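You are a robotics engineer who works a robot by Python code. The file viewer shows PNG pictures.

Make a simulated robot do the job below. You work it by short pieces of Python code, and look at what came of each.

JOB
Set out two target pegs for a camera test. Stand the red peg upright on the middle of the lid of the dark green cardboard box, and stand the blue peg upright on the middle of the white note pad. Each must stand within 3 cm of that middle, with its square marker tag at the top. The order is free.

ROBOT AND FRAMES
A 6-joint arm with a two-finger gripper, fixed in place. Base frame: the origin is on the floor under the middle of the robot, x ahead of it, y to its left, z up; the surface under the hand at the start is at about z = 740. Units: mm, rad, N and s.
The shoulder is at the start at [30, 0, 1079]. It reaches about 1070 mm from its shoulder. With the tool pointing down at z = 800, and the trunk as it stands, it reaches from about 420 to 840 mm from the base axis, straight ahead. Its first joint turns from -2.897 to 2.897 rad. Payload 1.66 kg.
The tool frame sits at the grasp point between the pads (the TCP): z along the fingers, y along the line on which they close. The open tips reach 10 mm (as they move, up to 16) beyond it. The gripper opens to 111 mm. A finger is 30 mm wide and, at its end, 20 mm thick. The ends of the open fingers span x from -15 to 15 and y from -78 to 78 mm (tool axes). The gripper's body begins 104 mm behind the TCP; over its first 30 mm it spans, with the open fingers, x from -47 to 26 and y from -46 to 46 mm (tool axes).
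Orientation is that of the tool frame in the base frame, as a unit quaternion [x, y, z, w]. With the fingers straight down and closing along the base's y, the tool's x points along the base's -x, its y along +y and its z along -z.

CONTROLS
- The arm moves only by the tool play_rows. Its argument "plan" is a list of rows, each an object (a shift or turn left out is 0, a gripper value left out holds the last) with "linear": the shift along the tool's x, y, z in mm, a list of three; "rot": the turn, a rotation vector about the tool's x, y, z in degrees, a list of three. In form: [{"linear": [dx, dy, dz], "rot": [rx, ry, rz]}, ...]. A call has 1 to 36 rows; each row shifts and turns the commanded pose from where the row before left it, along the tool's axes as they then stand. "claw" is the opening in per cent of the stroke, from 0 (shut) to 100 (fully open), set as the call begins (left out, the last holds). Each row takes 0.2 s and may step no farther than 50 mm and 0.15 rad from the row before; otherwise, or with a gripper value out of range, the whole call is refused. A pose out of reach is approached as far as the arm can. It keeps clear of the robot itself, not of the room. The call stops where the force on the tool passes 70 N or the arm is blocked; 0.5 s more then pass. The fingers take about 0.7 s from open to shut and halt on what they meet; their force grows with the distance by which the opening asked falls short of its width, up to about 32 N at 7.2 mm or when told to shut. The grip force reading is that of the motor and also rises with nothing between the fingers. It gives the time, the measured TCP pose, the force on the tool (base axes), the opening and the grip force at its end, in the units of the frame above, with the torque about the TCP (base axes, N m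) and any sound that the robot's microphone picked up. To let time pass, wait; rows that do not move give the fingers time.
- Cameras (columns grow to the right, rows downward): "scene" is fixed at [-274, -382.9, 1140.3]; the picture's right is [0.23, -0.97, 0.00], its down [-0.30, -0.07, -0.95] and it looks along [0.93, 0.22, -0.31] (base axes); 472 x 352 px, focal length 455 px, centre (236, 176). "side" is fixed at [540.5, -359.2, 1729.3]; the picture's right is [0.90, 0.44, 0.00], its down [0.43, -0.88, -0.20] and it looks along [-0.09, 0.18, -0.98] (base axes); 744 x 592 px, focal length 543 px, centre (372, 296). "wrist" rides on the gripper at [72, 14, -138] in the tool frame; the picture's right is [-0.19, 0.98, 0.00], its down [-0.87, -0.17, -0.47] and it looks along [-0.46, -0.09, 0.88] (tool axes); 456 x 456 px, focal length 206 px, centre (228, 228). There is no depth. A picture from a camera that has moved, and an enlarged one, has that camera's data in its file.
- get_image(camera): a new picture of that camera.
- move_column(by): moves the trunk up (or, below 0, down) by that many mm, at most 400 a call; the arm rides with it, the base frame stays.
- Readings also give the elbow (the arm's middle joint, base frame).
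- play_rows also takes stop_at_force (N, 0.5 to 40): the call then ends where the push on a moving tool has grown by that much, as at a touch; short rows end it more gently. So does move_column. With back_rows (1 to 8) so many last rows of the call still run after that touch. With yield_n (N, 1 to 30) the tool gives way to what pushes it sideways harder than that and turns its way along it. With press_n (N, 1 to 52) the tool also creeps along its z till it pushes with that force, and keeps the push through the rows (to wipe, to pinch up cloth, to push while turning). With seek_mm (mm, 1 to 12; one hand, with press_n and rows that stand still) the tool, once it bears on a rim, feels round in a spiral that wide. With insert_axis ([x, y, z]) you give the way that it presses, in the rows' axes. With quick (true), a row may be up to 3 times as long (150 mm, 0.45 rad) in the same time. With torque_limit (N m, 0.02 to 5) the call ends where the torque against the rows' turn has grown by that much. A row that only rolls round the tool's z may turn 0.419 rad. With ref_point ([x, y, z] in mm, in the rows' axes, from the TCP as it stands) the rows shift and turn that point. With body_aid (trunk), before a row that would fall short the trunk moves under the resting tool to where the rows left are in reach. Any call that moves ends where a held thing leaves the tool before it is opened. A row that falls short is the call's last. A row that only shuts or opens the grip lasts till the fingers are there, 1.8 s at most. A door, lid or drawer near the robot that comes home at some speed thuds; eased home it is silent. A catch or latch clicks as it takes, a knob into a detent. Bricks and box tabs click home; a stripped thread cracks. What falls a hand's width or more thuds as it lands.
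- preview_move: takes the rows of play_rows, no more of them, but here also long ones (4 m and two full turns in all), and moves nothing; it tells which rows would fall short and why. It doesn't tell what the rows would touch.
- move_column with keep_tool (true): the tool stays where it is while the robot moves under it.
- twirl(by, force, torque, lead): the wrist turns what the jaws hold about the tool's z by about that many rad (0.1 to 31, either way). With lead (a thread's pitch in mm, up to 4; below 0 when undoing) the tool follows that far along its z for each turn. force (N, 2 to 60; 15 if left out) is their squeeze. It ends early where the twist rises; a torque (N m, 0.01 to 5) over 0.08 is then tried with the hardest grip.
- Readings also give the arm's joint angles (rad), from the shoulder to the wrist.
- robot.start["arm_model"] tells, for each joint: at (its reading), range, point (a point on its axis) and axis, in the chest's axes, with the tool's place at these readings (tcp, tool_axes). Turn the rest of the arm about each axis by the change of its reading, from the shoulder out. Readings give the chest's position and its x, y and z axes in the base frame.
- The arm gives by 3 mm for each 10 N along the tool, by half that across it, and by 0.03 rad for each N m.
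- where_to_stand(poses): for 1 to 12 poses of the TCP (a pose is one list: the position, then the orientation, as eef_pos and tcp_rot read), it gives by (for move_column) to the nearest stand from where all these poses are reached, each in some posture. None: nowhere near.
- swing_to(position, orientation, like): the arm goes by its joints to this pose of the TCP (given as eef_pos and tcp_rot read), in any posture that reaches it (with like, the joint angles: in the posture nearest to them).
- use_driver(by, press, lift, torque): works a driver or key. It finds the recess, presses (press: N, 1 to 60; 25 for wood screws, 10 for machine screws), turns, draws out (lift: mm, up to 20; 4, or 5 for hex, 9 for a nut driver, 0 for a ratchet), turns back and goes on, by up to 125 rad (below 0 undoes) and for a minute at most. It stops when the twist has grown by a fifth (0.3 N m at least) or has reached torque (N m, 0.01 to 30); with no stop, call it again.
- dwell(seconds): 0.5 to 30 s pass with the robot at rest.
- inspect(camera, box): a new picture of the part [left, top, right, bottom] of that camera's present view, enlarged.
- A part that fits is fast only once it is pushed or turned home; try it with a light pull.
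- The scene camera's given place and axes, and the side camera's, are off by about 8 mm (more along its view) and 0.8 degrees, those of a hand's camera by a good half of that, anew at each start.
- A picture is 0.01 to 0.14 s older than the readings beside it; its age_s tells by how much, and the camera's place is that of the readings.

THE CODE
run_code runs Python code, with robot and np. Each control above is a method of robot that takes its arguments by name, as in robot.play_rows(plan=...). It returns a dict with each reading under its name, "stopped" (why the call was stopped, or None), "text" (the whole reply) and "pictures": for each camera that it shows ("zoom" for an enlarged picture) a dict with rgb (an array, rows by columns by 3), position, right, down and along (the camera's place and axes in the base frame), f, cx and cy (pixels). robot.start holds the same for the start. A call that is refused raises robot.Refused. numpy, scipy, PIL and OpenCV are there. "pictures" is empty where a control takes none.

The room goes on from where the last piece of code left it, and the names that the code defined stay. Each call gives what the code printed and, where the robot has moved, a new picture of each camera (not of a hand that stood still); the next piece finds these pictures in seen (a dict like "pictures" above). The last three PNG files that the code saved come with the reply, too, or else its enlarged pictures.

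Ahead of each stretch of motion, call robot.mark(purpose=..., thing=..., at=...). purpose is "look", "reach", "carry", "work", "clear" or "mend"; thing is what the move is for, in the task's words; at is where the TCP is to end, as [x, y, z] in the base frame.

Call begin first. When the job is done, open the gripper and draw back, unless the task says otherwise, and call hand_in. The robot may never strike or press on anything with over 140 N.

Request:
begin()

```text
The code runs in /workdir/runs/start0.
time: 0.0
eef_pos: [349.2, 64.0, 1070.6]
tcp_rot: [-0.001, 1.0, 0.001, 0.0]
contact_force: [1.0, 0.8, -1.1]
moment: [0.0, -0.02, -0.02]
opening: 110.8
grasp_force: 0.0
joint angles: [-0.199, -0.265, 0.0, 1.925, 0.0, 1.571, 0.199]
elbow: [-68.2, -22.2, 1438.7]
trunk travel left (down, up): [-76.0, 514.0]
chest position: [1.0, 0.5, 1078.2]
chest axes: [[1.0, 0.0, 0.0], [0.0, 1.0, 0.0], [0.0, 0.0, 1.0]]
at 0 s; pictures: scene, wrist, side
```

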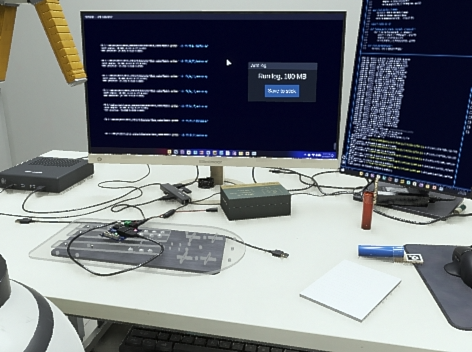

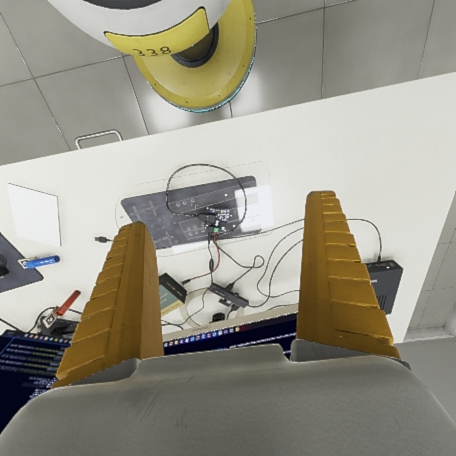

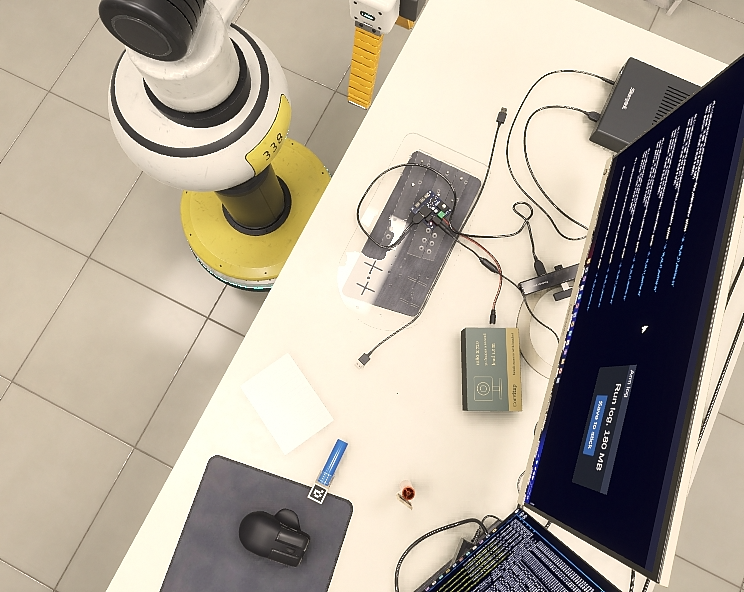

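```python
from PIL import Image
import json
print(robot.start.keys())
print(robot.start['arm_model'])
def zoom(cam, box, name):
    r = robot.inspect(camera=cam, box=box)
    p = r['pictures']['zoom']
    Image.fromarray(p['rgb']).save(name)
    print(name, p['rgb'].shape, {k:v for k,v in p.items() if k!='rgb'})
    return p
z1 = zoom('scene',[340,165,420,245],'z1.png')
z2 = zoom('scene',[345,215,435,295],'z2.png')
z3 = zoom('side',[290,420,430,530],'z3.png')
```

```text
dict_keys(['stopped', 'text', 'time', 'eef_pos', 'tcp_rot', 'contact_force', 'moment', 'opening', 'grasp_force', 'joint angles', 'elbow', 'trunk travel left (down, up)', 'chest position', 'chest axes', 'pictures', 'arm_model'])
{'at': [-0.19844, -0.26564, 0.0, 1.9258, 0.0007, 1.56992, 0.19809], 'range': [[-2.86234, 2.86234], [-0.90757, 1.46608], [0.0, 0.0], [0.48869, 2.9147], [-2.86234, 2.86234], [-2.00713, 2.00713], [-3.00197, 3.00197]], 'point': [[30.0, 0.0, -167.5], [30.0, 0.0, 0.0], [1.1, -5.8, 108.4], [-66.3, -19.4, 361.3], [251.4, 44.5, 241.2], [349.4, 64.2, 241.2], [349.5, 64.3, 176.2]], 'axis': [[0.0, 0.0, -1.0], [0.0, 0.0, 0.0], [0.0, 0.0, 0.0], [0.0, 0.0, 0.0], [0.9804, 0.1971, 0.0], [-0.1971, 0.9804, 0.0007], [0.0007, 0.0009, -1.0]], 'slides': [False, False, False, False, False, False, False], 'tcp': [349.6, 64.4, -8.7], 'tool_axes': [[-1.0, -0.0002, -0.0007], [-0.0002, 1.0, 0.0009], [0.0007, 0.0009, -1.0]]}
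z1.png (352, 472, 3) {'position': array([-274. , -382.9, 1140.3]), 'right': array([ 0.2282, -0.9736,  0.    ]), 'down': array([-0.2976, -0.0697, -0.9521]), 'along': array([ 0.927 ,  0.2172, -0.3057]), 'f': 2002.1, 'cx': -397.6, 'cy': 48.4, 'age_s': 0.099}
z2.png (352, 472, 3) {'position': array([-274. , -382.9, 1140.3]), 'right': array([ 0.2282, -0.9736,  0.    ]), 'down': array([-0.2976, -0.0697, -0.9521]), 'along': array([ 0.927 ,  0.2172, -0.3057]), 'f': 2002.1, 'cx': -441.6, 'cy': -171.6, 'age_s': 0.099}
z3.png (592, 744, 3) {'position': array([ 540.5, -359.2, 1729.3]), 'right': array([0.8975, 0.4409, 0.    ]), 'down': array([ 0.4322, -0.8799, -0.1975]), 'along': array([-0.0871,  0.1772, -0.9803]), 'f': 2886.7, 'cx': 435.8, 'cy': -655.3, 'age_s': 0.084}
at 0 s; pictures: z1.png, z2.png, z3.png
```

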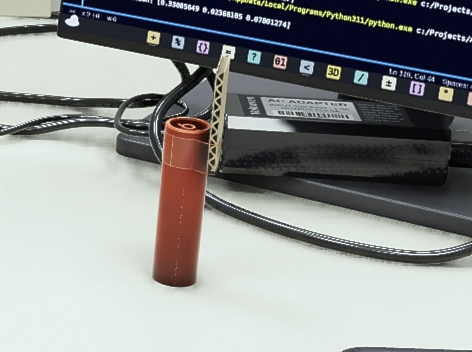

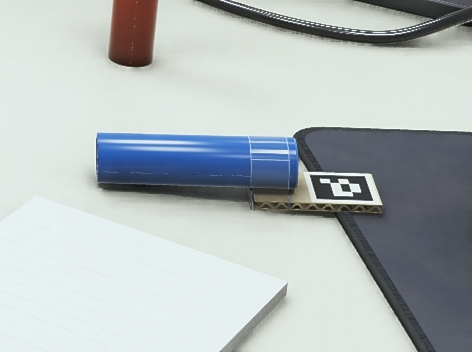

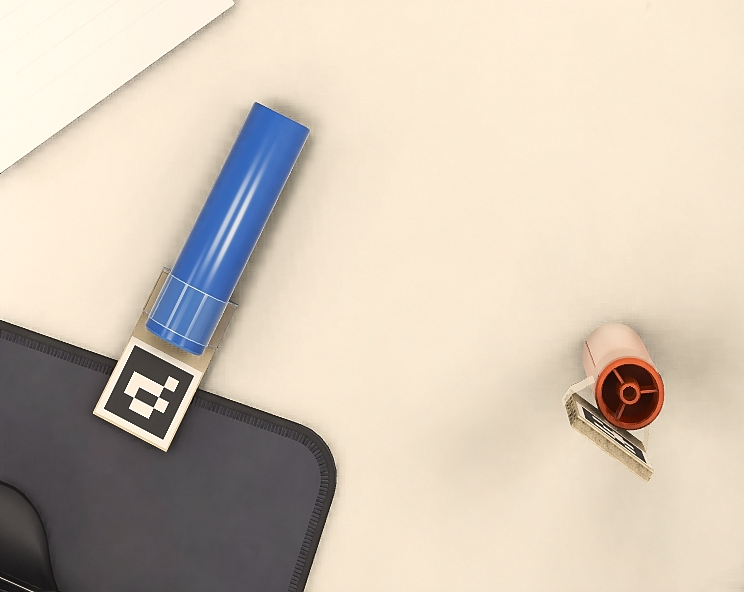

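```python
z4 = zoom('scene',[205,165,305,240],'z4.png')
z5 = zoom('side',[430,310,570,425],'z5.png')
z6 = zoom('scene',[285,240,415,335],'z6.png')
```

```text
z4.png (352, 472, 3) {'position': array([-274. , -382.9, 1140.3]), 'right': array([ 0.2282, -0.9736,  0.    ]), 'down': array([-0.2976, -0.0697, -0.9521]), 'along': array([ 0.927 ,  0.2172, -0.3057]), 'f': 2135.6, 'cx': 146.8, 'cy': 51.6, 'age_s': 0.099}
z5.png (592, 744, 3) {'position': array([ 540.5, -359.2, 1729.3]), 'right': array([0.8975, 0.4409, 0.    ]), 'down': array([ 0.4322, -0.8799, -0.1975]), 'along': array([-0.0871,  0.1772, -0.9803]), 'f': 2796.2, 'cx': -286.9, 'cy': -72.1, 'age_s': 0.084}
z6.png (352, 472, 3) {'position': array([-274. , -382.9, 1140.3]), 'right': array([ 0.2282, -0.9736,  0.    ]), 'down': array([-0.2976, -0.0697, -0.9521]), 'along': array([ 0.927 ,  0.2172, -0.3057]), 'f': 1652.1, 'cx': -177.9, 'cy': -228.8, 'age_s': 0.099}
at 0 s; pictures: z4.png, z5.png, z6.png
```

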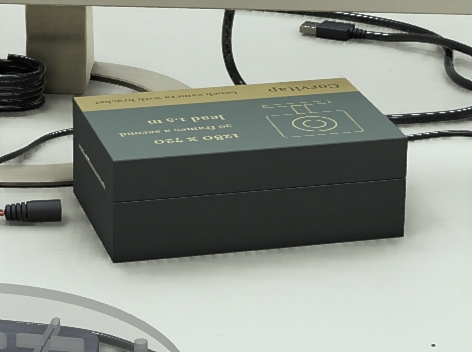

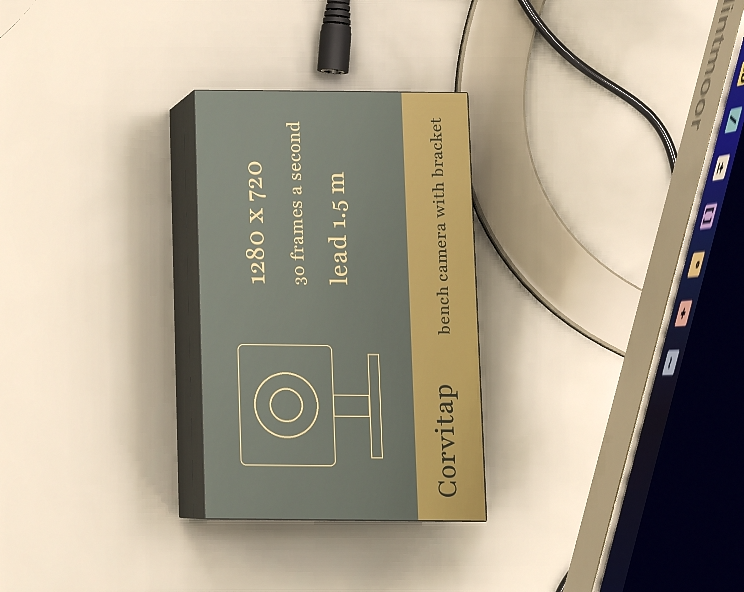

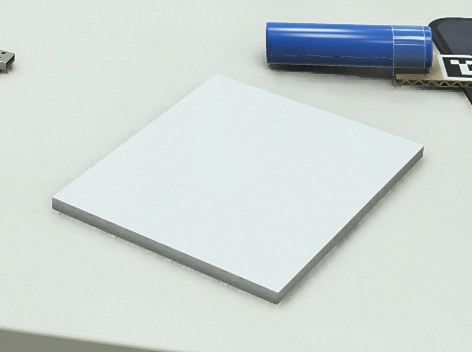

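```python
z7 = zoom('side',[220,340,370,465],'z7.png')
z8 = zoom('wrist',[0,230,110,340],'z8.png')
z9 = zoom('wrist',[0,160,110,270],'z9.png')
```

```text
z7.png (592, 744, 3) {'position': array([ 540.5, -359.2, 1729.3]), 'right': array([0.8975, 0.4409, 0.    ]), 'down': array([ 0.4322, -0.8799, -0.1975]), 'along': array([-0.0871,  0.1772, -0.9803]), 'f': 2572.5, 'cx': 736.7, 'cy': -208.4, 'age_s': 0.084}
z8.png (456, 456, 3) {'position': array([ 276.6,   78.5, 1206.8]), 'right': array([ 1.908e-01,  9.816e-01, -2.000e-04]), 'down': array([ 0.8649, -0.1679,  0.473 ]), 'along': array([ 0.4643, -0.0904, -0.8811]), 'f': 852.0, 'cx': 945.2, 'cy': -8.3, 'age_s': 0.08}
z9.png (456, 456, 3) {'position': array([ 276.6,   78.5, 1206.8]), 'right': array([ 1.908e-01,  9.816e-01, -2.000e-04]), 'down': array([ 0.8649, -0.1679,  0.473 ]), 'along': array([ 0.4643, -0.0904, -0.8811]), 'f': 852.0, 'cx': 945.2, 'cy': 281.9, 'age_s': 0.08}
at 0 s; pictures: z7.png, z8.png, z9.png
```

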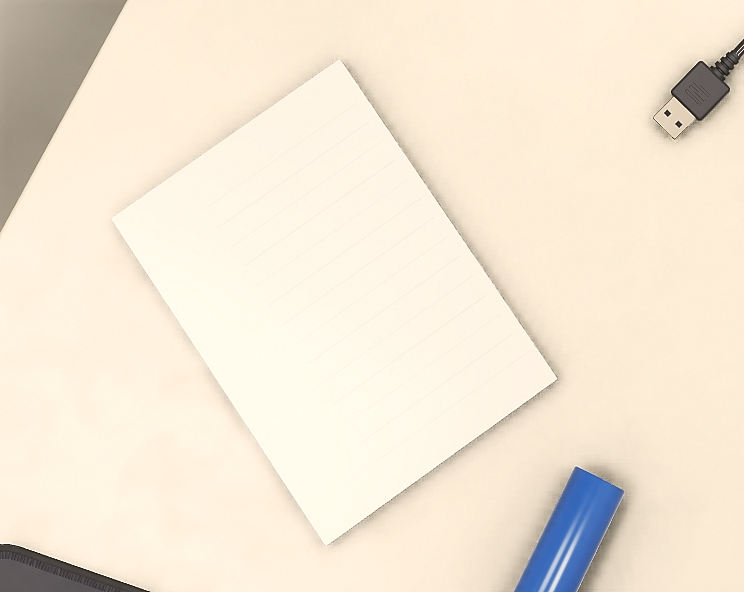

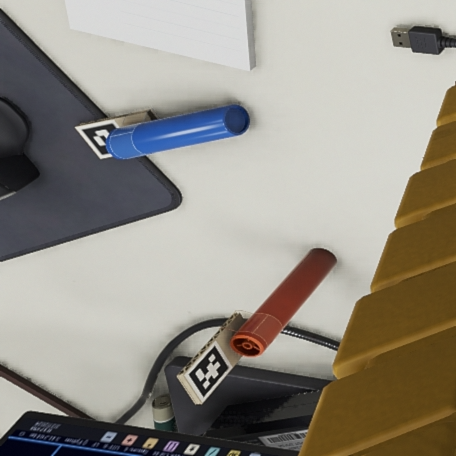

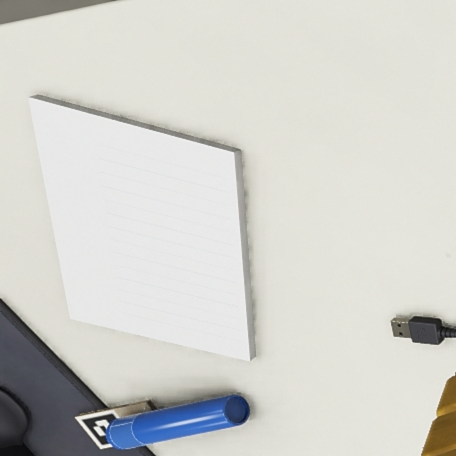

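```python
np.set_printoptions(precision=1, suppress=True)
def ray(p,u,v):
    d = p['along'] + p['right']*(u-p['cx'])/p['f'] + p['down']*(v-p['cy'])/p['f']
    return np.array(p['position'],float), d/np.linalg.norm(d)
def tri(*obs):
    A=np.zeros((3,3)); b=np.zeros(3); rs=[]
    for p,u,v in obs:
        o,d=ray(p,u,v); M=np.eye(3)-np.outer(d,d); A+=M; b+=M@o; rs.append((o,M))
    x=np.linalg.solve(A,b)
    return x, np.array([np.linalg.norm(M@(x-o)) for o,M in rs])
def atz(p,u,v,z):
    o,d=ray(p,u,v); return o+d*(z-o[2])/d[2]
pts = {
 'padA':[(z6,52,197),(z7,341,60),(z9,235,151)],
 'padB':[(z6,218,75),(z7,557,378),(z9,250,360)],
 'padC':[(z6,424,146),(z7,327,545),(z9,70,318)],
 'padD':[(z6,278,292),(z7,112,218),(z9,29,97)],
 'box1':[(z4,112,162),(z5,194,90)],
 'box2':[(z4,408,140),(z5,205,519)],
 'box3':[(z4,345,78),(z5,487,521)],
 'box4':[(z4,73,97),(z5,468,93)],
 'box1b':[(z4,113,263),(z5,170,109)],
 'box2b':[(z4,403,236),(z5,179,517)],
 'redtop':[(z1,187,126),(z3,629,393),(z8,248,345)],
 'redtagA':[(z1,226,58),(z3,568,421)],
 'bluebase':[(z2,97,159),(z3,282,115),(z8,237,120)],
 'btag1':[(z2,382,206),(z3,94,412),(z8,75,126)],
 'btag2':[(z2,371,174),(z3,166,450),(z8,101,159)],
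 'usb':[(z7,664,129),(z9,392,327)],
}
for k,o in pts.items(): print(k,*tri(*o))
for k in ['padA','padB','padC','padD']:
    print(k,[atz(*o,748) for o in pts[k]])
```

```text
padA [ 360.6 -341.2  747.1] [4.9 3.2 4.6]
padB [ 488.7 -410.6  748.6] [5.2 2.8 4.9]
padC [ 439.5 -501.8  749.1] [4.5 3.3 5.1]
padD [ 311.3 -433.1  747.9] [3.5 3.1 4.4]
box1 [ 627.2 -161.2  787.3] [6. 6.]
box2 [ 689.6 -290.7  787.4] [5.1 5.1]
box3 [ 772.9 -249.4  788.1] [6.1 6.1]
box4 [ 711.  -120.6  787.7] [6.7 6.7]
box1b [ 627.1 -161.2  736.6] [5.8 5.8]
box2b [ 689.  -290.5  737.9] [5.4 5.4]
redtop [ 649.7 -454.2  822.2] [7.  3.6 5.2]
redtagA [ 635.9 -464.5  857.3] [2.8 2.8]
bluebase [ 519.5 -434.9  753.7] [6.1 2.7 5.3]
btag1 [ 506.1 -545.   751.8] [4.9 3.3 5.3]
btag2 [ 532.7 -544.6  752.8] [5.3 2.8 5.1]
usb [ 484.2 -312.4  751.2] [2.4 2.4]
padA [array([ 353.9, -337.5,  748. ]), array([ 364., -342.,  748.]), array([ 359.5, -346.3,  748. ])]
padB [array([ 482.4, -406.5,  748. ]), array([ 491.4, -411. ,  748. ]), array([ 489.1, -418.2,  748. ])]
padC [array([ 434.8, -498.2,  748. ]), array([ 442.7, -501.7,  748. ]), array([ 439.1, -510.9,  748. ])]
padD [array([ 306.3, -430.5,  748. ]), array([ 314.4, -432.5,  748. ]), array([ 309.9, -439.1,  748. ])]
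at 0 s; pictures: none, as the robot has not moved
```

```python
g1 = zoom('scene',[0,0,130,100],'g1.png')
g2 = zoom('side',[310,0,460,120],'g2.png')
g3 = zoom('side',[380,380,744,592],'g3.png')
S=robot.start['pictures']
print(tri((S['scene'],339,167),(S['side'],519,506)))
print(tri((S['scene'],89,162),(S['side'],611,153)))
```

```text
g1.png (352, 472, 3) {'position': array([-274. , -382.9, 1140.3]), 'right': array([ 0.2, -1. ,  0. ]), 'down': array([-0.3, -0.1, -1. ]), 'along': array([ 0.9,  0.2, -0.3]), 'f': 1601.7, 'cx': 830.7, 'cy': 619.5, 'age_s': 0.099}
g2.png (592, 744, 3) {'position': array([ 540.5, -359.2, 1729.3]), 'right': array([0.9, 0.4, 0. ]), 'down': array([ 0.4, -0.9, -0.2]), 'along': array([-0.1,  0.2, -1. ]), 'f': 2679.7, 'cx': 307.9, 'cy': 1460.3, 'age_s': 0.084}
g3.png (592, 744, 3) {'position': array([ 540.5, -359.2, 1729.3]), 'right': array([0.9, 0.4, 0. ]), 'down': array([ 0.4, -0.9, -0.2]), 'along': array([-0.1,  0.2, -1. ]), 'f': 1110.3, 'cx': -16.4, 'cy': -13.0, 'age_s': 0.084}
(array([ 817.4, -390.8,  822.6]), array([5.9, 5.9]))
(array([730.3, 236. , 817.5]), array([2.8, 2.8]))
at 0 s; pictures: g1.png, g2.png, g3.png
```

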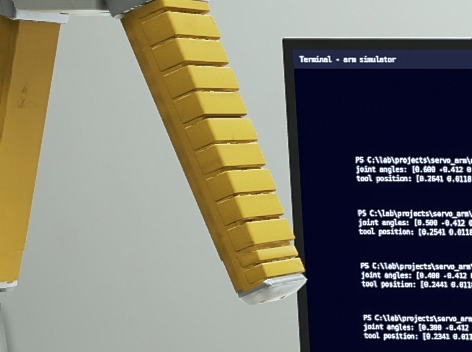

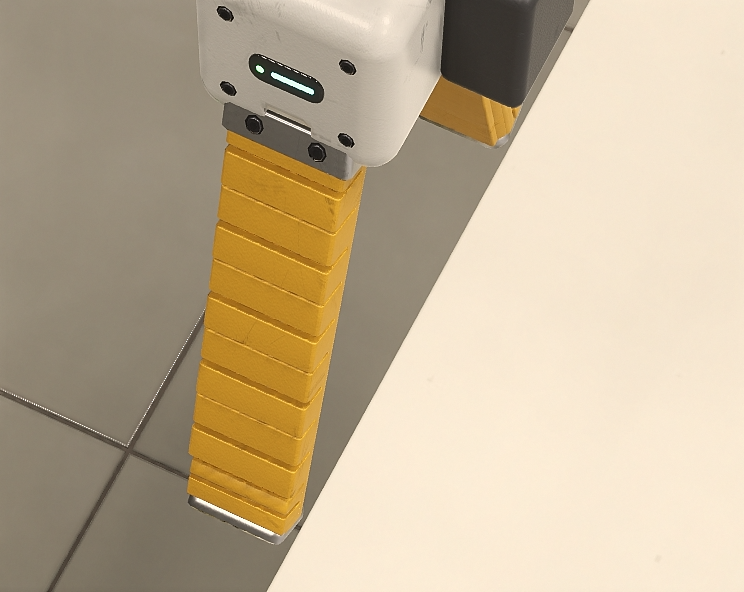

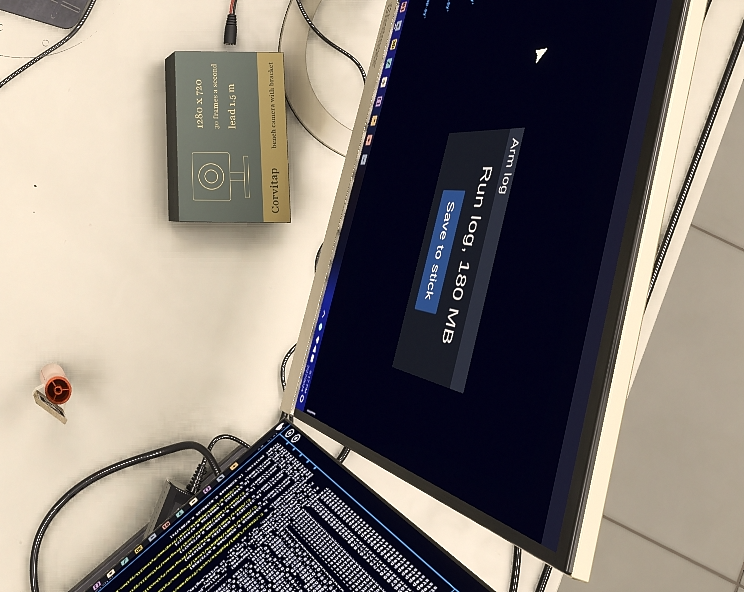

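```python
from scipy.spatial.transform import Rotation as Rot, Slerp
from scipy.optimize import least_squares
np.set_printoptions(precision=2, suppress=True)
for z in (780,820): print(atz(g3,285,420,z),atz(g3,70,592,z))
am=robot.start['arm_model']
AX=np.array(am['axis'],float); AX[1]=AX[3]=[-0.1971,0.9804,0]; PT=np.array(am['point'],float); Q0=np.array(am['at']); RG=np.array(am['range'])
T0=np.array(am['tcp']); R0=np.array(am['tool_axes']).T
CH=np.array(robot.start['chest position'])
def fk(q,ch=CH):
    p=T0.copy(); R=R0.copy(); el=PT[3].copy()
    for i in range(6,-1,-1):
        if i==2: continue
        r=Rot.from_rotvec(AX[i]/np.linalg.norm(AX[i])*(q[i]-Q0[i])).as_matrix()
        p=PT[i]+r@(p-PT[i]); R=r@R
        if i<3: el=PT[i]+r@(el-PT[i])
    return p+ch,R,el+ch
idx=[0,1,3,4,5,6]
def ik(p,R,q0,ch=CH):
    def f(x):
        q=np.zeros(7); q[idx]=x; pp,RR,_=fk(q,ch)
        return np.r_[pp-p,200*Rot.from_matrix(RR@R.T).as_rotvec()]
    s=least_squares(f,np.clip(np.array(q0)[idx],RG[idx,0]+1e-4,RG[idx,1]-1e-4),bounds=(RG[idx,0],RG[idx,1]))
    q=np.zeros(7); q[idx]=s.x
    return q,np.linalg.norm(s.fun)
def ori(az,el):
    # tool points toward azimuth az, el degrees below the horizontal; camera (tool x) underneath/behind
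    a,e=np.radians([az,el]); h=np.array([np.cos(a),np.sin(a),0])
    z=h*np.cos(e)-np.array([0,0,1])*np.sin(e); y=np.array([-np.sin(a),np.cos(a),0]); x=np.cross(y,z)
    return np.c_[x,y,z]
for name,p,az,el in [('red',[650,-454,775],-35,45),('red',[650,-454,775],-60,45),('red',[650,-454,775],-75,45),('red',[650,-454,775],-99,45),
                     ('box',[700,-205,822],-16,45),('box',[700,-205,822],-40,45),
                     ('blue',[519,-470,755],-90,120),('blue',[519,-470,755],-90,125),('blue',[519,-470,755],-90,130),('blue',[519,-470,755],-90,135),
                     ('pad',[400,-422,785],-90,40),('pad',[400,-422,785],-60,40),('pad',[400,-422,785],-47,40)]:
    q,e=ik(np.array(p,float),ori(az,el),Q0)
    w=robot.where_to_stand(poses=[list(map(float,p))+list(Rot.from_matrix(ori(az,el)).as_quat())])
    print(name,az,el,q,round(e,1),fk(q)[2],w['text'][:150])
```

```text
[ 832.37 -400.74  780.  ] [ 730.94 -593.01  780.  ]
[ 820.07 -398.99  820.  ] [ 722.91 -583.15  820.  ]
red -35 45 [ 0.64  0.97  0.    1.29  0.11  0.19 -0.13] 0.0 [ 278.66 -183.93 1289.95] by: 0.0
red -60 45 [ 0.52  1.    0.    1.22 -0.92  0.47  1.26] 0.0 [ 305.48 -155.49 1279.48] by: 0.0
red -75 45 [ 0.46  1.06  0.    1.11 -0.93  0.72  1.47] 0.0 [ 323.48 -144.35 1261.67] by: 0.0
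red -99 45 [ 0.41  1.2   0.    0.81 -0.85  1.15  1.66] 0.0 [ 351.67 -138.4  1212.61] by: 0.0
box -16 45 [ 0.3   0.76  0.    1.55  0.13  0.14 -0.14] 0.0 [ 276.49  -76.63 1350.18] by: 0.0
box -40 45 [ 0.17  0.79  0.    1.49 -1.01  0.43  1.36] 0.0 [ 292.59  -44.6  1342.25] by: 0.0
blue -90 120 [0.88 1.34 0.   0.49 0.33 1.79 0.7 ] 5.0 [ 261.92 -281.62 1163.49] by: 0.0
blue -90 125 [0.9  1.35 0.   0.49 0.38 1.81 0.69] 15.2 [ 257.7  -285.94 1160.37] by: None
blue -90 130 [0.92 1.36 0.   0.49 0.43 1.84 0.69] 25.4 [ 253.61 -290.09 1156.88] by: None
blue -90 135 [0.93 1.37 0.   0.49 0.48 1.87 0.7 ] 35.5 [ 249.64 -294.1  1153.02] by: None
pad -90 40 [ 0.56  0.76  0.    1.78 -1.43  0.72  2.18] 0.0 [ 249.9  -136.63 1349.24] by: None
pad -60 40 [ 0.75  0.7   0.    1.95 -2.43  0.34  2.65] 0.0 [ 206.15 -164.04 1365.32] by: None
pad -47 40 [ 0.87  0.69  0.    1.96 -0.13 -0.3   0.09] 0.0 [ 185.1  -182.09 1366.48] by: None
at 0 s; pictures: scene, wrist, side
```

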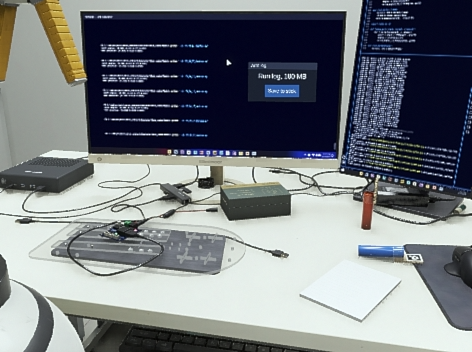

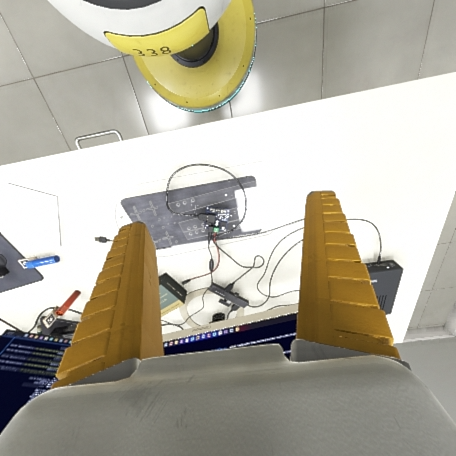

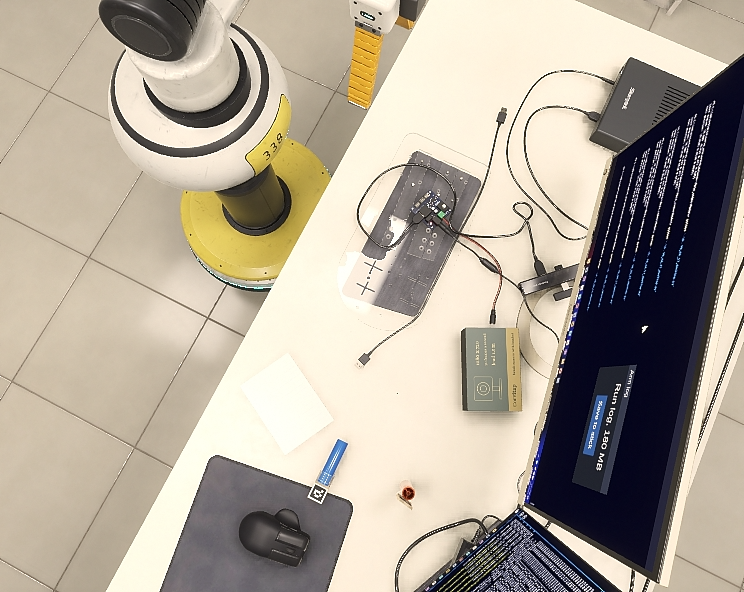

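```python
cur_p=np.array(robot.start['eef_pos'],float); cur_R=Rot.from_quat(robot.start['tcp_rot']).as_matrix()
def rows_from(poses,p0=None,R0_=None):
    p=cur_p if p0 is None else p0; R=cur_R if R0_ is None else R0_
    rows=[]
    for pp,RR in poses:
        rows.append({'linear':[float(v) for v in R.T@(np.array(pp)-p)],'rot':[float(v) for v in np.degrees(Rot.from_matrix(R.T@RR).as_rotvec())]})
        p=np.array(pp,float);R=RR
    return rows
for p,az,el in [([400,-422,785],-90,40),([400,-422,785],-47,40),([400,-422,785],-47,30),([400,-422,795],-90,25),([519,-470,755],-90,120),([519,-470,755],-90,125)]:
    r=robot.preview_move(plan=rows_from([(p,ori(az,el))]))
    print(p,az,el,r['text'])
for el in (20,25,30,35,45):
    print(el,[ (az,robot.where_to_stand(poses=[[400.,-422.,795.]+list(Rot.from_matrix(ori(az,el)).as_quat())])['text']) for az in (-120,-90,-70,-47,-20,0,20)])
```

```text
[400, -422, 785] -90 40 would fall short: row 1 (row 1: joint 3 at its end (1 is at the shoulder); short by 185.0 mm and 0.576 rad; no clear posture reaches the last pose from here; it does with the tool turned by [0.0, 0.175, -0.209] rad about the base axes; with body_aid the robot looks for a place from which the rows are in reach)
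[400, -422, 785] -47 40 would fall short: row 1 (row 1: joint 3 at its end (1 is at the shoulder); short by 201.0 mm and 0.436 rad; no clear posture reaches the last pose from here; it does with the tool turned by [0.105, 0.419, -0.279] rad about the base axes; with body_aid the robot looks for a place from which the rows are in reach)
[400, -422, 785] -47 30 would fall short: row 1 (row 1: joint 3 at its end (1 is at the shoulder); short by 236.0 mm and 0.541 rad; no clear posture reaches the last pose from here; with body_aid the robot looks for a place from which the rows are in reach)
[400, -422, 795] -90 25 would fall short: row 1 (row 1: joint 3 at its end (1 is at the shoulder); short by 228.0 mm and 0.75 rad; no clear posture reaches the last pose from here; it does with the tool turned by [0.0, 0.227, -0.471] rad about the base axes; with body_aid the robot looks for a place from which the rows are in reach)
[519, -470, 755] -90 120 every row is in reach
[519, -470, 755] -90 125 every row is in reach
20 [(-120, 'by: 0.0'), (-90, 'by: None'), (-70, 'by: None'), (-47, 'by: None'), (-20, 'by: None'), (0, 'by: None'), (20, 'by: None')]
25 [(-120, 'by: 0.0'), (-90, 'by: None'), (-70, 'by: None'), (-47, 'by: None'), (-20, 'by: None'), (0, 'by: None'), (20, 'by: 0.0')]
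30 [(-120, 'by: 0.0'), (-90, 'by: None'), (-70, 'by: None'), (-47, 'by: None'), (-20, 'by: None'), (0, 'by: None'), (20, 'by: 0.0')]
35 [(-120, 'by: 0.0'), (-90, 'by: None'), (-70, 'by: None'), (-47, 'by: None'), (-20, 'by: None'), (0, 'by: None'), (20, 'by: 0.0')]
45 [(-120, 'by: 0.0'), (-90, 'by: None'), (-70, 'by: None'), (-47, 'by: None'), (-20, 'by: None'), (0, 'by: None'), (20, 'by: 0.0')]
at 0 s; pictures: scene, wrist, side
```

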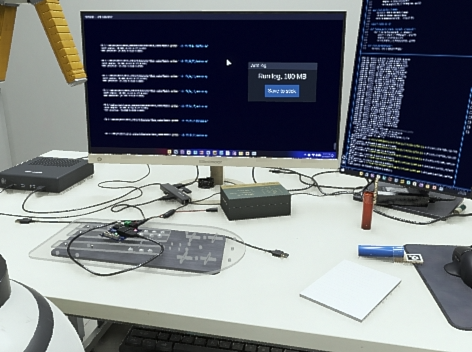

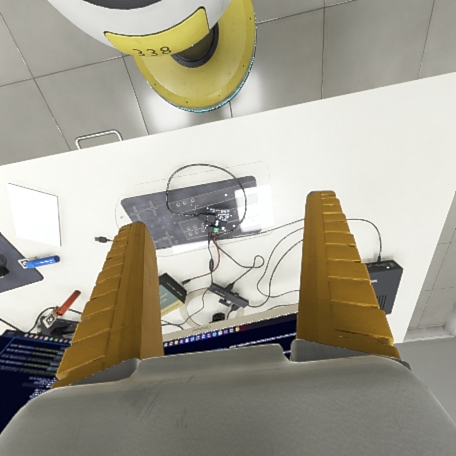

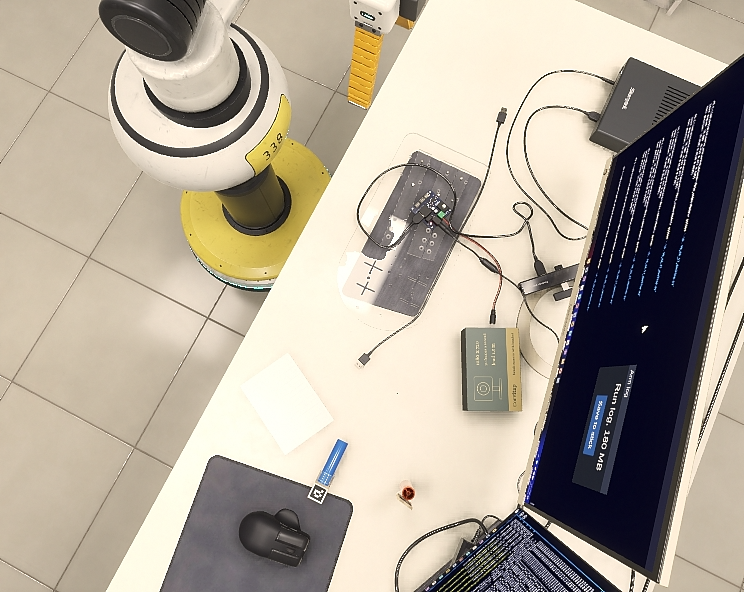

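```python
def fk(q,ch=CH):
    Rz=Rot.from_rotvec([0,0,-q[0]]).as_matrix()
    el=np.array([30+374.4*np.sin(q[1]),0,374.4*np.cos(q[1])])
    w=el+np.array([345.6*np.sin(q[3])+100,0,345.6*np.cos(q[3])])
    R=Rz@Rot.from_rotvec([q[4],0,0]).as_matrix()@Rot.from_rotvec([0,q[5]+np.pi/2,0]).as_matrix()@Rot.from_rotvec([0,0,q[6]]).as_matrix()
    o=np.array([30,0,0])
    return ch+o+Rz@(w-o)+250*R[:,2],R,ch+o+Rz@(el-o)
print(fk(Q0))
for name,p,az,el in [('red',[650,-454,778],-70,45),('redpre',[628,-394,842],-70,45),('box',[700,-205,825],-50,45),('boxback',[655,-150,900],-50,45),
                     ('blue',[519,-470,755],-90,120),('bluepre',[519,-510,825],-90,120),
                     ('pad',[400,-422,785],-110,30),('pad',[400,-422,785],-115,30),('pad',[400,-422,785],-120,30),('pad',[400,-422,785],-130,30),('padback',[440,-352,840],-120,30)]:
    q,e=ik(np.array(p,float),ori(az,el),Q0)
    w=robot.where_to_stand(poses=[list(map(float,p))+list(Rot.from_matrix(ori(az,el)).as_quat())])
    print(name,az,el,q,round(e,1),fk(q)[2],w['text'][:150])
route=[([628,-394,842],ori(-70,45)),([650,-454,778],ori(-70,45)),([650,-440,870],ori(-70,45)),([700,-205,870],ori(-50,45)),([700,-205,825],ori(-50,45)),([655,-150,900],ori(-50,45)),
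       ([530,-300,930],ori(-70,80)),([519,-510,825],ori(-90,120)),([519,-470,755],ori(-90,120)),([519,-470,850],ori(-90,120)),([400,-422,850],ori(-122,30)),([400,-422,785],ori(-122,30))]
print(robot.preview_move(plan=rows_from(route))['text'])
```

```text
(array([ 350.55,   64.94, 1069.34]), array([[-1., -0.,  0.],
       [-0.,  1.,  0.],
       [-0.,  0., -1.]]), array([ -65.36,  -18.88, 1439.47]))
red -70 45 [ 0.48  1.12  0.    2.55 -0.6   1.02  0.92] 0.0 [ 330.09 -153.92 1242.14] by: 0.0
redpre -70 45 [ 0.4   0.91  0.    2.57 -0.63  1.07  0.99] 0.0 [ 302.46 -115.05 1308.71] by: 0.0
box -50 45 [ 0.13  0.92  0.    2.65 -0.6   1.03  0.92] 0.0 [ 325.4   -36.65 1306.5 ] by: 0.0
boxback -50 45 [ 0.03  0.67  0.    2.6  -0.64  1.08  1.01] 0.0 [ 262.47   -6.34 1372.39] by: 0.0
blue -90 120 [0.88 1.4  0.   2.09 0.35 1.97 0.76] 0.0 [ 264.89 -284.92 1141.5 ] by: 0.0
bluepre -90 120 [0.92 1.41 0.   1.86 0.34 1.98 0.73] 0.0 [ 256.06 -292.58 1138.44] by: None
pad -110 30 [ 0.46  1.08  0.    2.91 -1.03  1.51  1.51] 10.0 [ 327.17 -146.98 1253.45] by: None
pad -115 30 [ 0.46  1.1   0.    2.91 -1.05  1.55  1.56] 0.0 [ 331.15 -146.99 1246.53] by: 0.0
pad -120 30 [ 0.46  1.12  0.    2.86 -1.05  1.63  1.6 ] 0.0 [ 332.96 -148.19 1242.17] by: 0.0
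pad -130 30 [ 0.47  1.15  0.    2.76 -1.04  1.77  1.69] 0.0 [ 336.02 -153.55 1231.19] by: 0.0
padback -120 30 [ 0.31  0.99  0.    2.75 -1.04  1.76  1.68] 0.0 [ 328.4   -94.37 1284.91] by: 0.0
every row is in reach
at 0 s; pictures: scene, wrist, side
```

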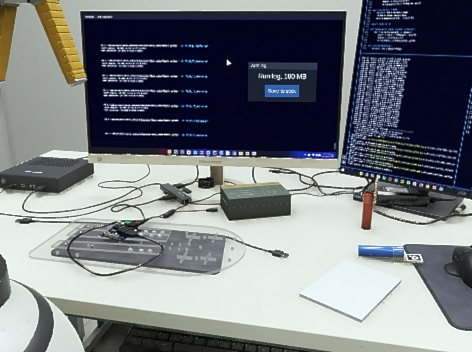

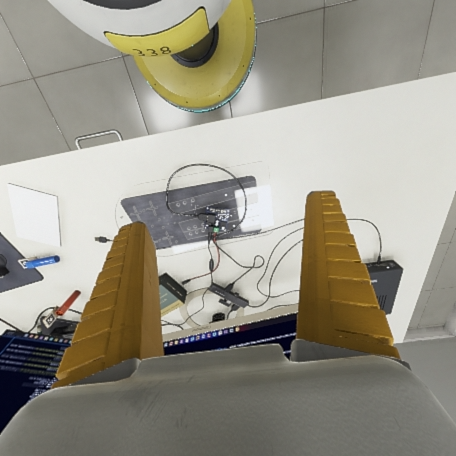

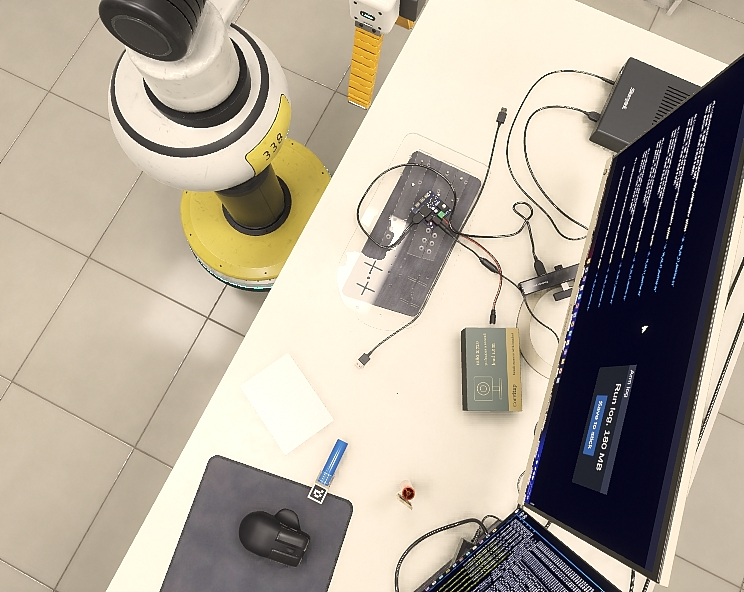

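```python
from scipy.special import comb
def upd(r):
    global cur_p,cur_R,last
    last=r; cur_p=np.array(r['eef_pos'],float); cur_R=Rot.from_quat(r['tcp_rot']).as_matrix()
    print({k:r[k] for k in ('stopped','time','eef_pos','tcp_rot','contact_force','moment','opening','grasp_force','joint angles','chest position')})
def path(ctrl,R1,step=40,rstep=0.12,rspan=(0,1),p0=None,R0_=None,nmin=3):
    p0=cur_p if p0 is None else p0; R0_=cur_R if R0_ is None else R0_
    P=np.array([p0]+list(ctrl),float); k=len(P)-1
    t=np.linspace(0,1,400); B=sum(comb(k,i)*((1-t)**(k-i)*t**i)[:,None]*P[i] for i in range(k+1))
    L=np.r_[0,np.cumsum(np.linalg.norm(np.diff(B,axis=0),axis=1))]
    rv=Rot.from_matrix(R0_.T@R1).as_rotvec()
    for n in range(nmin,73):
        u=np.arange(n+1)/n; s=0.25*u+0.75*(3*u**2-2*u**3)
        pp=np.c_[[np.interp(s*L[-1],L,B[:,j]) for j in range(3)]].T
        w=np.clip((s-rspan[0])/(rspan[1]-rspan[0]),0,1)
        if np.linalg.norm(np.diff(pp,axis=0),axis=1).max()<=step and np.diff(w).max()*np.linalg.norm(rv)<=rstep: break
    return [(pp[i],R0_@Rot.from_rotvec(rv*w[i]).as_matrix()) for i in range(1,n+1)]
Rr=ori(-70,45); red=np.array([650,-454,778.])
pre=red-80*Rr[:,2]
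ps=path([pre-130*Rr[:,2]+[-40,0,0],pre],Rr,step=46)
print(len(ps), robot.preview_move(plan=rows_from(ps))['text'])
robot.mark(purpose='reach',thing='red peg',at=[float(v) for v in red])
upd(robot.play_rows(plan=rows_from(ps),claw=65))
print(pre, np.degrees(Rot.from_matrix(cur_R.T@Rr).as_rotvec()))
```

```text
18 every row is in reach
{'stopped': None, 'time': 4.1, 'eef_pos': [631.5, -401.1, 835.2], 'tcp_rot': [0.529, 0.757, -0.22, 0.314], 'contact_force': [0.8, -0.1, 0.3], 'moment': [0.0, 0.0, 0.01], 'opening': 72.3, 'grasp_force': 1.1, 'joint angles': [0.408, 0.934, 0.0, 2.566, -0.63, 1.063, 0.981], 'chest position': [0.9, 0.5, 1078.2]}
[ 630.65 -400.84  834.57] [0.03 0.09 0.1 ]
at 4 s; pictures: scene, wrist, side
```

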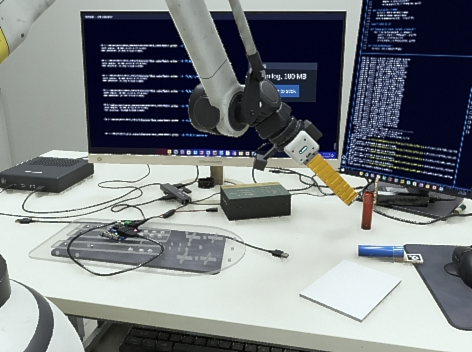

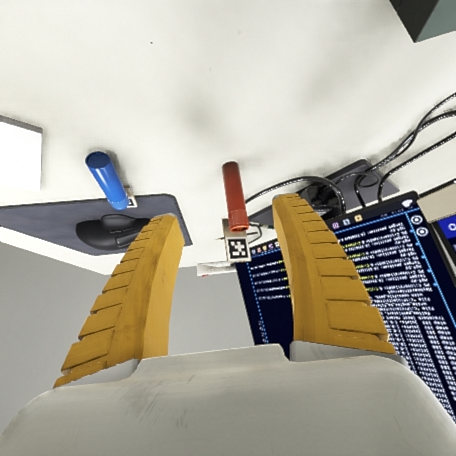

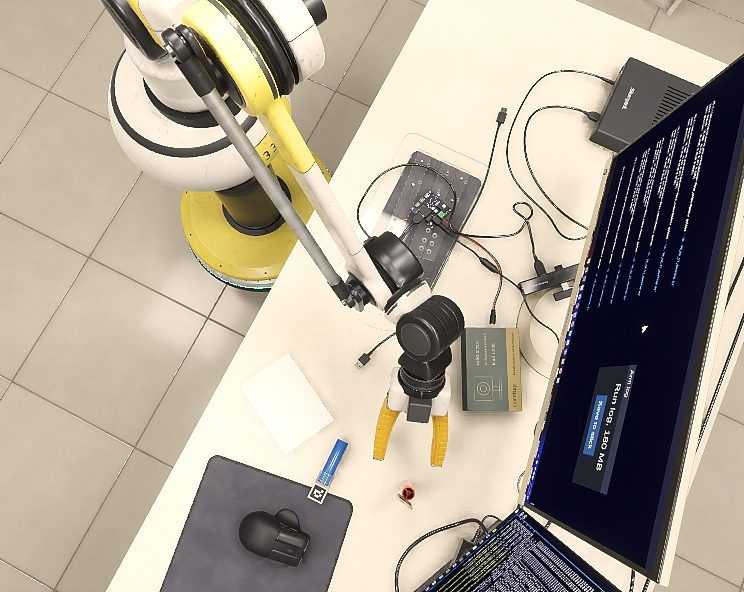

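```python
def proj(p,X):
    d=np.array(X,float)-p['position']; z=d@p['along']
    return np.array([p['cx']+p['f']*(d@p['right'])/z,p['cy']+p['f']*(d@p['down'])/z])
P1,R1=cur_p.copy(),cur_R.copy(); W1=seen['wrist']
a1=zoom('wrist',[155,140,305,290],'a1.png')
a2=zoom('side',[345,410,475,515],'a2.png')
a3=zoom('scene',[310,160,410,240],'a3.png')
for p in (a1,a2,a3): print(proj(p,cur_p),proj(p,cur_p+13*cur_R[:,2]),proj(p,[650,-454,740]),proj(p,[650,-454,822]))
```

```text
a1.png (456, 456, 3) {'position': array([ 591.7, -256.5,  883.2]), 'right': array([0.97, 0.21, 0.13]), 'down': array([-0.06, -0.32,  0.95]), 'along': array([ 0.24, -0.93, -0.29]), 'f': 624.8, 'cx': 221.9, 'cy': 267.5, 'age_s': 0.095}
a2.png (592, 744, 3) {'position': array([ 540.5, -359.2, 1729.3]), 'right': array([0.9 , 0.44, 0.  ]), 'down': array([ 0.43, -0.88, -0.2 ]), 'along': array([-0.09,  0.18, -0.98]), 'f': 3062.5, 'cx': 157.8, 'cy': -642.7, 'age_s': 0.099}
a3.png (352, 472, 3) {'position': array([-274. , -382.9, 1140.3]), 'right': array([ 0.23, -0.97,  0.  ]), 'down': array([-0.3 , -0.07, -0.95]), 'along': array([ 0.93,  0.22, -0.31]), 'f': 2002.1, 'cx': -309.6, 'cy': 70.4, 'age_s': 0.08}
[229.25 259.52] [228.83 237.36] [211.45  67.47] [242.06 270.81]
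[382.56 256.28] [377.23 286.89] [341.13 415.9 ] [358.2  457.03]
[174.06 118.43] [191.69 136.27] [272.4  301.26] [287.95 140.86]
at 4 s; pictures: a1.png, a2.png, a3.png
```

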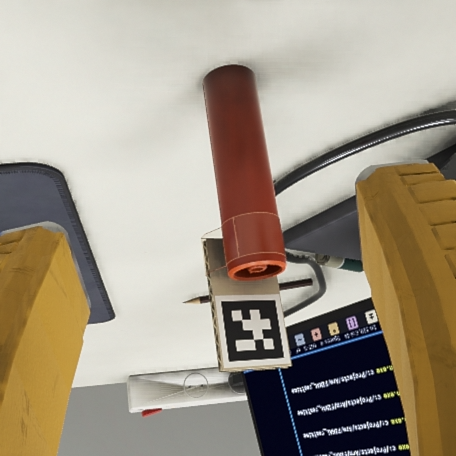

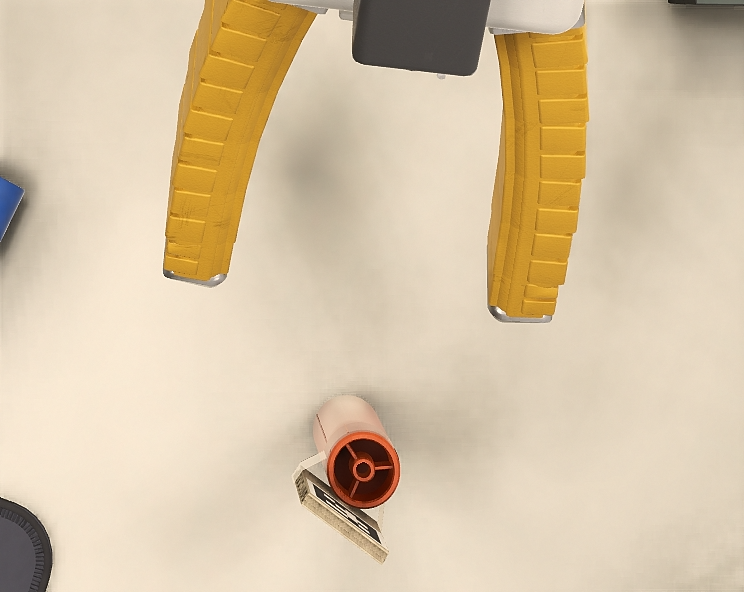

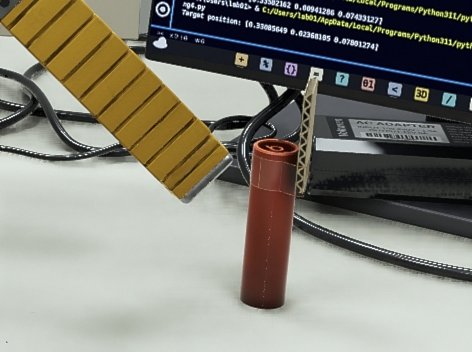

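```python
a4=zoom('wrist',[10,95,160,245],'a4.png')
a5=zoom('wrist',[356,0,456,100],'a5.png')
a6=zoom('scene',[180,60,380,210],'a6.png')
```

```text
a4.png (456, 456, 3) {'position': array([ 591.7, -256.5,  883.2]), 'right': array([0.97, 0.21, 0.13]), 'down': array([-0.06, -0.32,  0.95]), 'along': array([ 0.24, -0.93, -0.29]), 'f': 624.8, 'cx': 662.7, 'cy': 404.3, 'age_s': 0.095}
a5.png (456, 456, 3) {'position': array([ 591.7, -256.5,  883.2]), 'right': array([0.97, 0.21, 0.13]), 'down': array([-0.06, -0.32,  0.95]), 'along': array([ 0.24, -0.93, -0.29]), 'f': 937.2, 'cx': -583.7, 'cy': 1039.7, 'age_s': 0.095}
a6.png (352, 472, 3) {'position': array([-274. , -382.9, 1140.3]), 'right': array([ 0.23, -0.97,  0.  ]), 'down': array([-0.3 , -0.07, -0.95]), 'along': array([ 0.93,  0.22, -0.31]), 'f': 1067.8, 'cx': 132.7, 'cy': 272.2, 'age_s': 0.08}
at 4 s; pictures: a4.png, a5.png, a6.png
```

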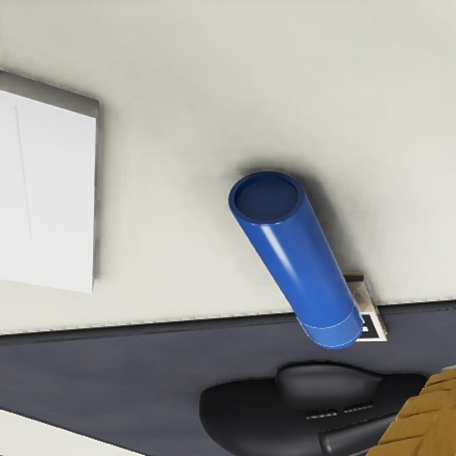

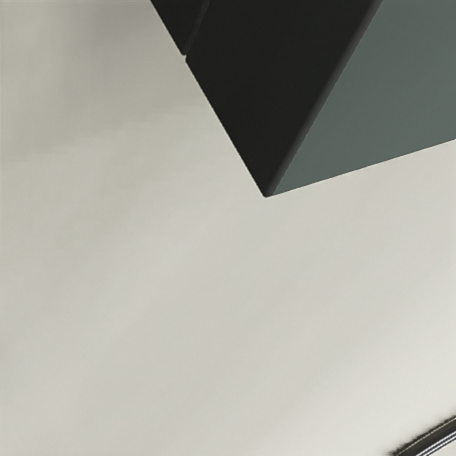

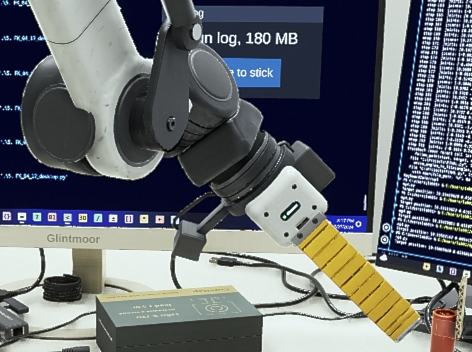

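```python
P0s=np.array(robot.start['eef_pos'],float); R0s=Rot.from_quat(robot.start['tcp_rot']).as_matrix()
for p in (z1,z2,z4,z6,a3,a6,g1): p['cam']=0; p['Rt']=np.eye(3)
for p in (z3,z5,z7,a2,g2,g3): p['cam']=1; p['Rt']=np.eye(3)
for p in (z8,z9): p['cam']=2; p['Rt']=R0s
for p in (a1,a4,a5,W1): p['cam']=2; p['Rt']=R1
obs={k:list(v) for k,v in pts.items() if k not in('redtagA',)}
obs['redtop']+=[(a1,256.5,268.5)]
obs['bluebase']+=[(a4,266,197)]
obs['padB']+=[(a4,96,118)]; obs['padC']+=[(a4,92,293)]
obs['box2']+=[(a5,267,197)]
obs['btag2']+=[(a4,387,341)]
obs['dot']=[(z4,433,345),(g3,35.5,186),(W1,151.5,42.5)]
obs['redbase']=[(a1,229,77),(a2,347,428),(z1,174,280)]
def corr(p,c):
    d=c[p['cam']]; Rt=p['Rt']; Rc=Rot.from_rotvec(Rt@d[3:]).as_matrix()
    q=dict(p); q['position']=p['position']+Rt@d[:3]
    for k in ('right','down','along'): q[k]=Rc@p[k]
    return q
# tool features: name -> prior (x,|y|,z), sigma ; observations: (pic,u,v,name,sign of y,P,R)
tf={'up':([-13,46,14],[2,2,2]),'in':([13,38,14],[2,2,2]),'out':([0,55,14],[0.5,2,2]),'up0':([-13,67,9],[2,2,2]),'out0':([0,70,8],[2,4,3])}
tobs=[(a2,195,279,'up',-1,P1,R1),(a2,520,316,'up',1,P1,R1),(a1,365,170,'in',1,P1,R1),(a1,57,225,'in',-1,P1,R1),(a3,207,180,'out',-1,P1,R1),(g1,274,293,'out0',-1,P0s,R0s)]
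def BA(show=True):
    names=list(obs); tn=list(tf)
    x0=np.r_[np.zeros(18),np.concatenate([tri(*obs[k])[0] for k in names]),np.concatenate([tf[k][0] for k in tn])]
    def un(x):
        return x[:18].reshape(3,6),dict(zip(names,x[18:18+3*len(names)].reshape(-1,3))),dict(zip(tn,x[18+3*len(names):].reshape(-1,3)))
    sg=np.array([[6,6,6,.009,.009,.009],[5,5,9,.009,.009,.009],[3,3,4,.005,.005,.005]])
    def f(x):
        c,X,T=un(x); r=[(c/sg).ravel()]
        for k in names:
            for p,u,v in obs[k]: r.append((proj(corr(p,c),X[k])-[u,v])/(1.5 if p['f']>300 else .7))
        for k in tn: r.append((T[k]-tf[k][0])/tf[k][1])
        for p,u,v,k,s,P,R in tobs: r.append((proj(corr(p,c),P+R@(T[k]*[1,s,1]))-[u,v])/3)
        return np.concatenate(r)
    s=least_squares(f,x0,x_scale='jac',loss='soft_l1'); c,X,T=un(s.x)
    if show:
        print('rms',np.sqrt(np.mean(s.fun**2)),'max',np.abs(s.fun).max()); print(c[:,:3],np.degrees(c[:,3:]))
        for k in X: print(k,X[k])
        print(T)
    return c,X,T
C,X,T=BA()
```

```text
rms 3.0453795340638616 max 32.131932244123504
[[ 2.28  0.47 -4.22]
 [ 2.31  0.78 18.54]
 [ 0.56  2.65  4.15]] [[-0.08 -0.4  -0.77]
 [-0.27 -0.2   0.16]
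 [ 0.13 -0.2  -0.56]]
padA [ 365.76 -345.71  743.9 ]
padB [ 496.22 -416.42  744.09]
padC [ 446.49 -509.11  744.65]
padD [ 315.86 -438.63  744.23]
box1 [ 634.78 -167.46  789.84]
box2 [ 698.46 -297.72  788.93]
box3 [ 783.04 -256.7   790.18]
box4 [ 719.87 -126.8   790.72]
box1b [ 634.73 -167.66  739.15]
box2b [ 697.73 -298.07  739.47]
redtop [ 661.42 -462.09  817.17]
bluebase [ 527.54 -441.43  748.95]
btag1 [ 514.86 -553.71  746.53]
btag2 [ 541.76 -553.48  747.6 ]
usb [ 490.29 -314.13  743.58]
dot [ 586.95 -343.22  738.74]
redbase [ 661.83 -462.17  737.67]
{'up': array([-12.54,  46.75,  13.89]), 'in': array([13.38, 40.1 , 13.61]), 'out': array([-0.02, 54.24, 12.42]), 'up0': array([-13.,  67.,   9.]), 'out0': array([ 0.08, 68.94,  6.41])}
at 4 s; pictures: none, as the robot has not moved
```

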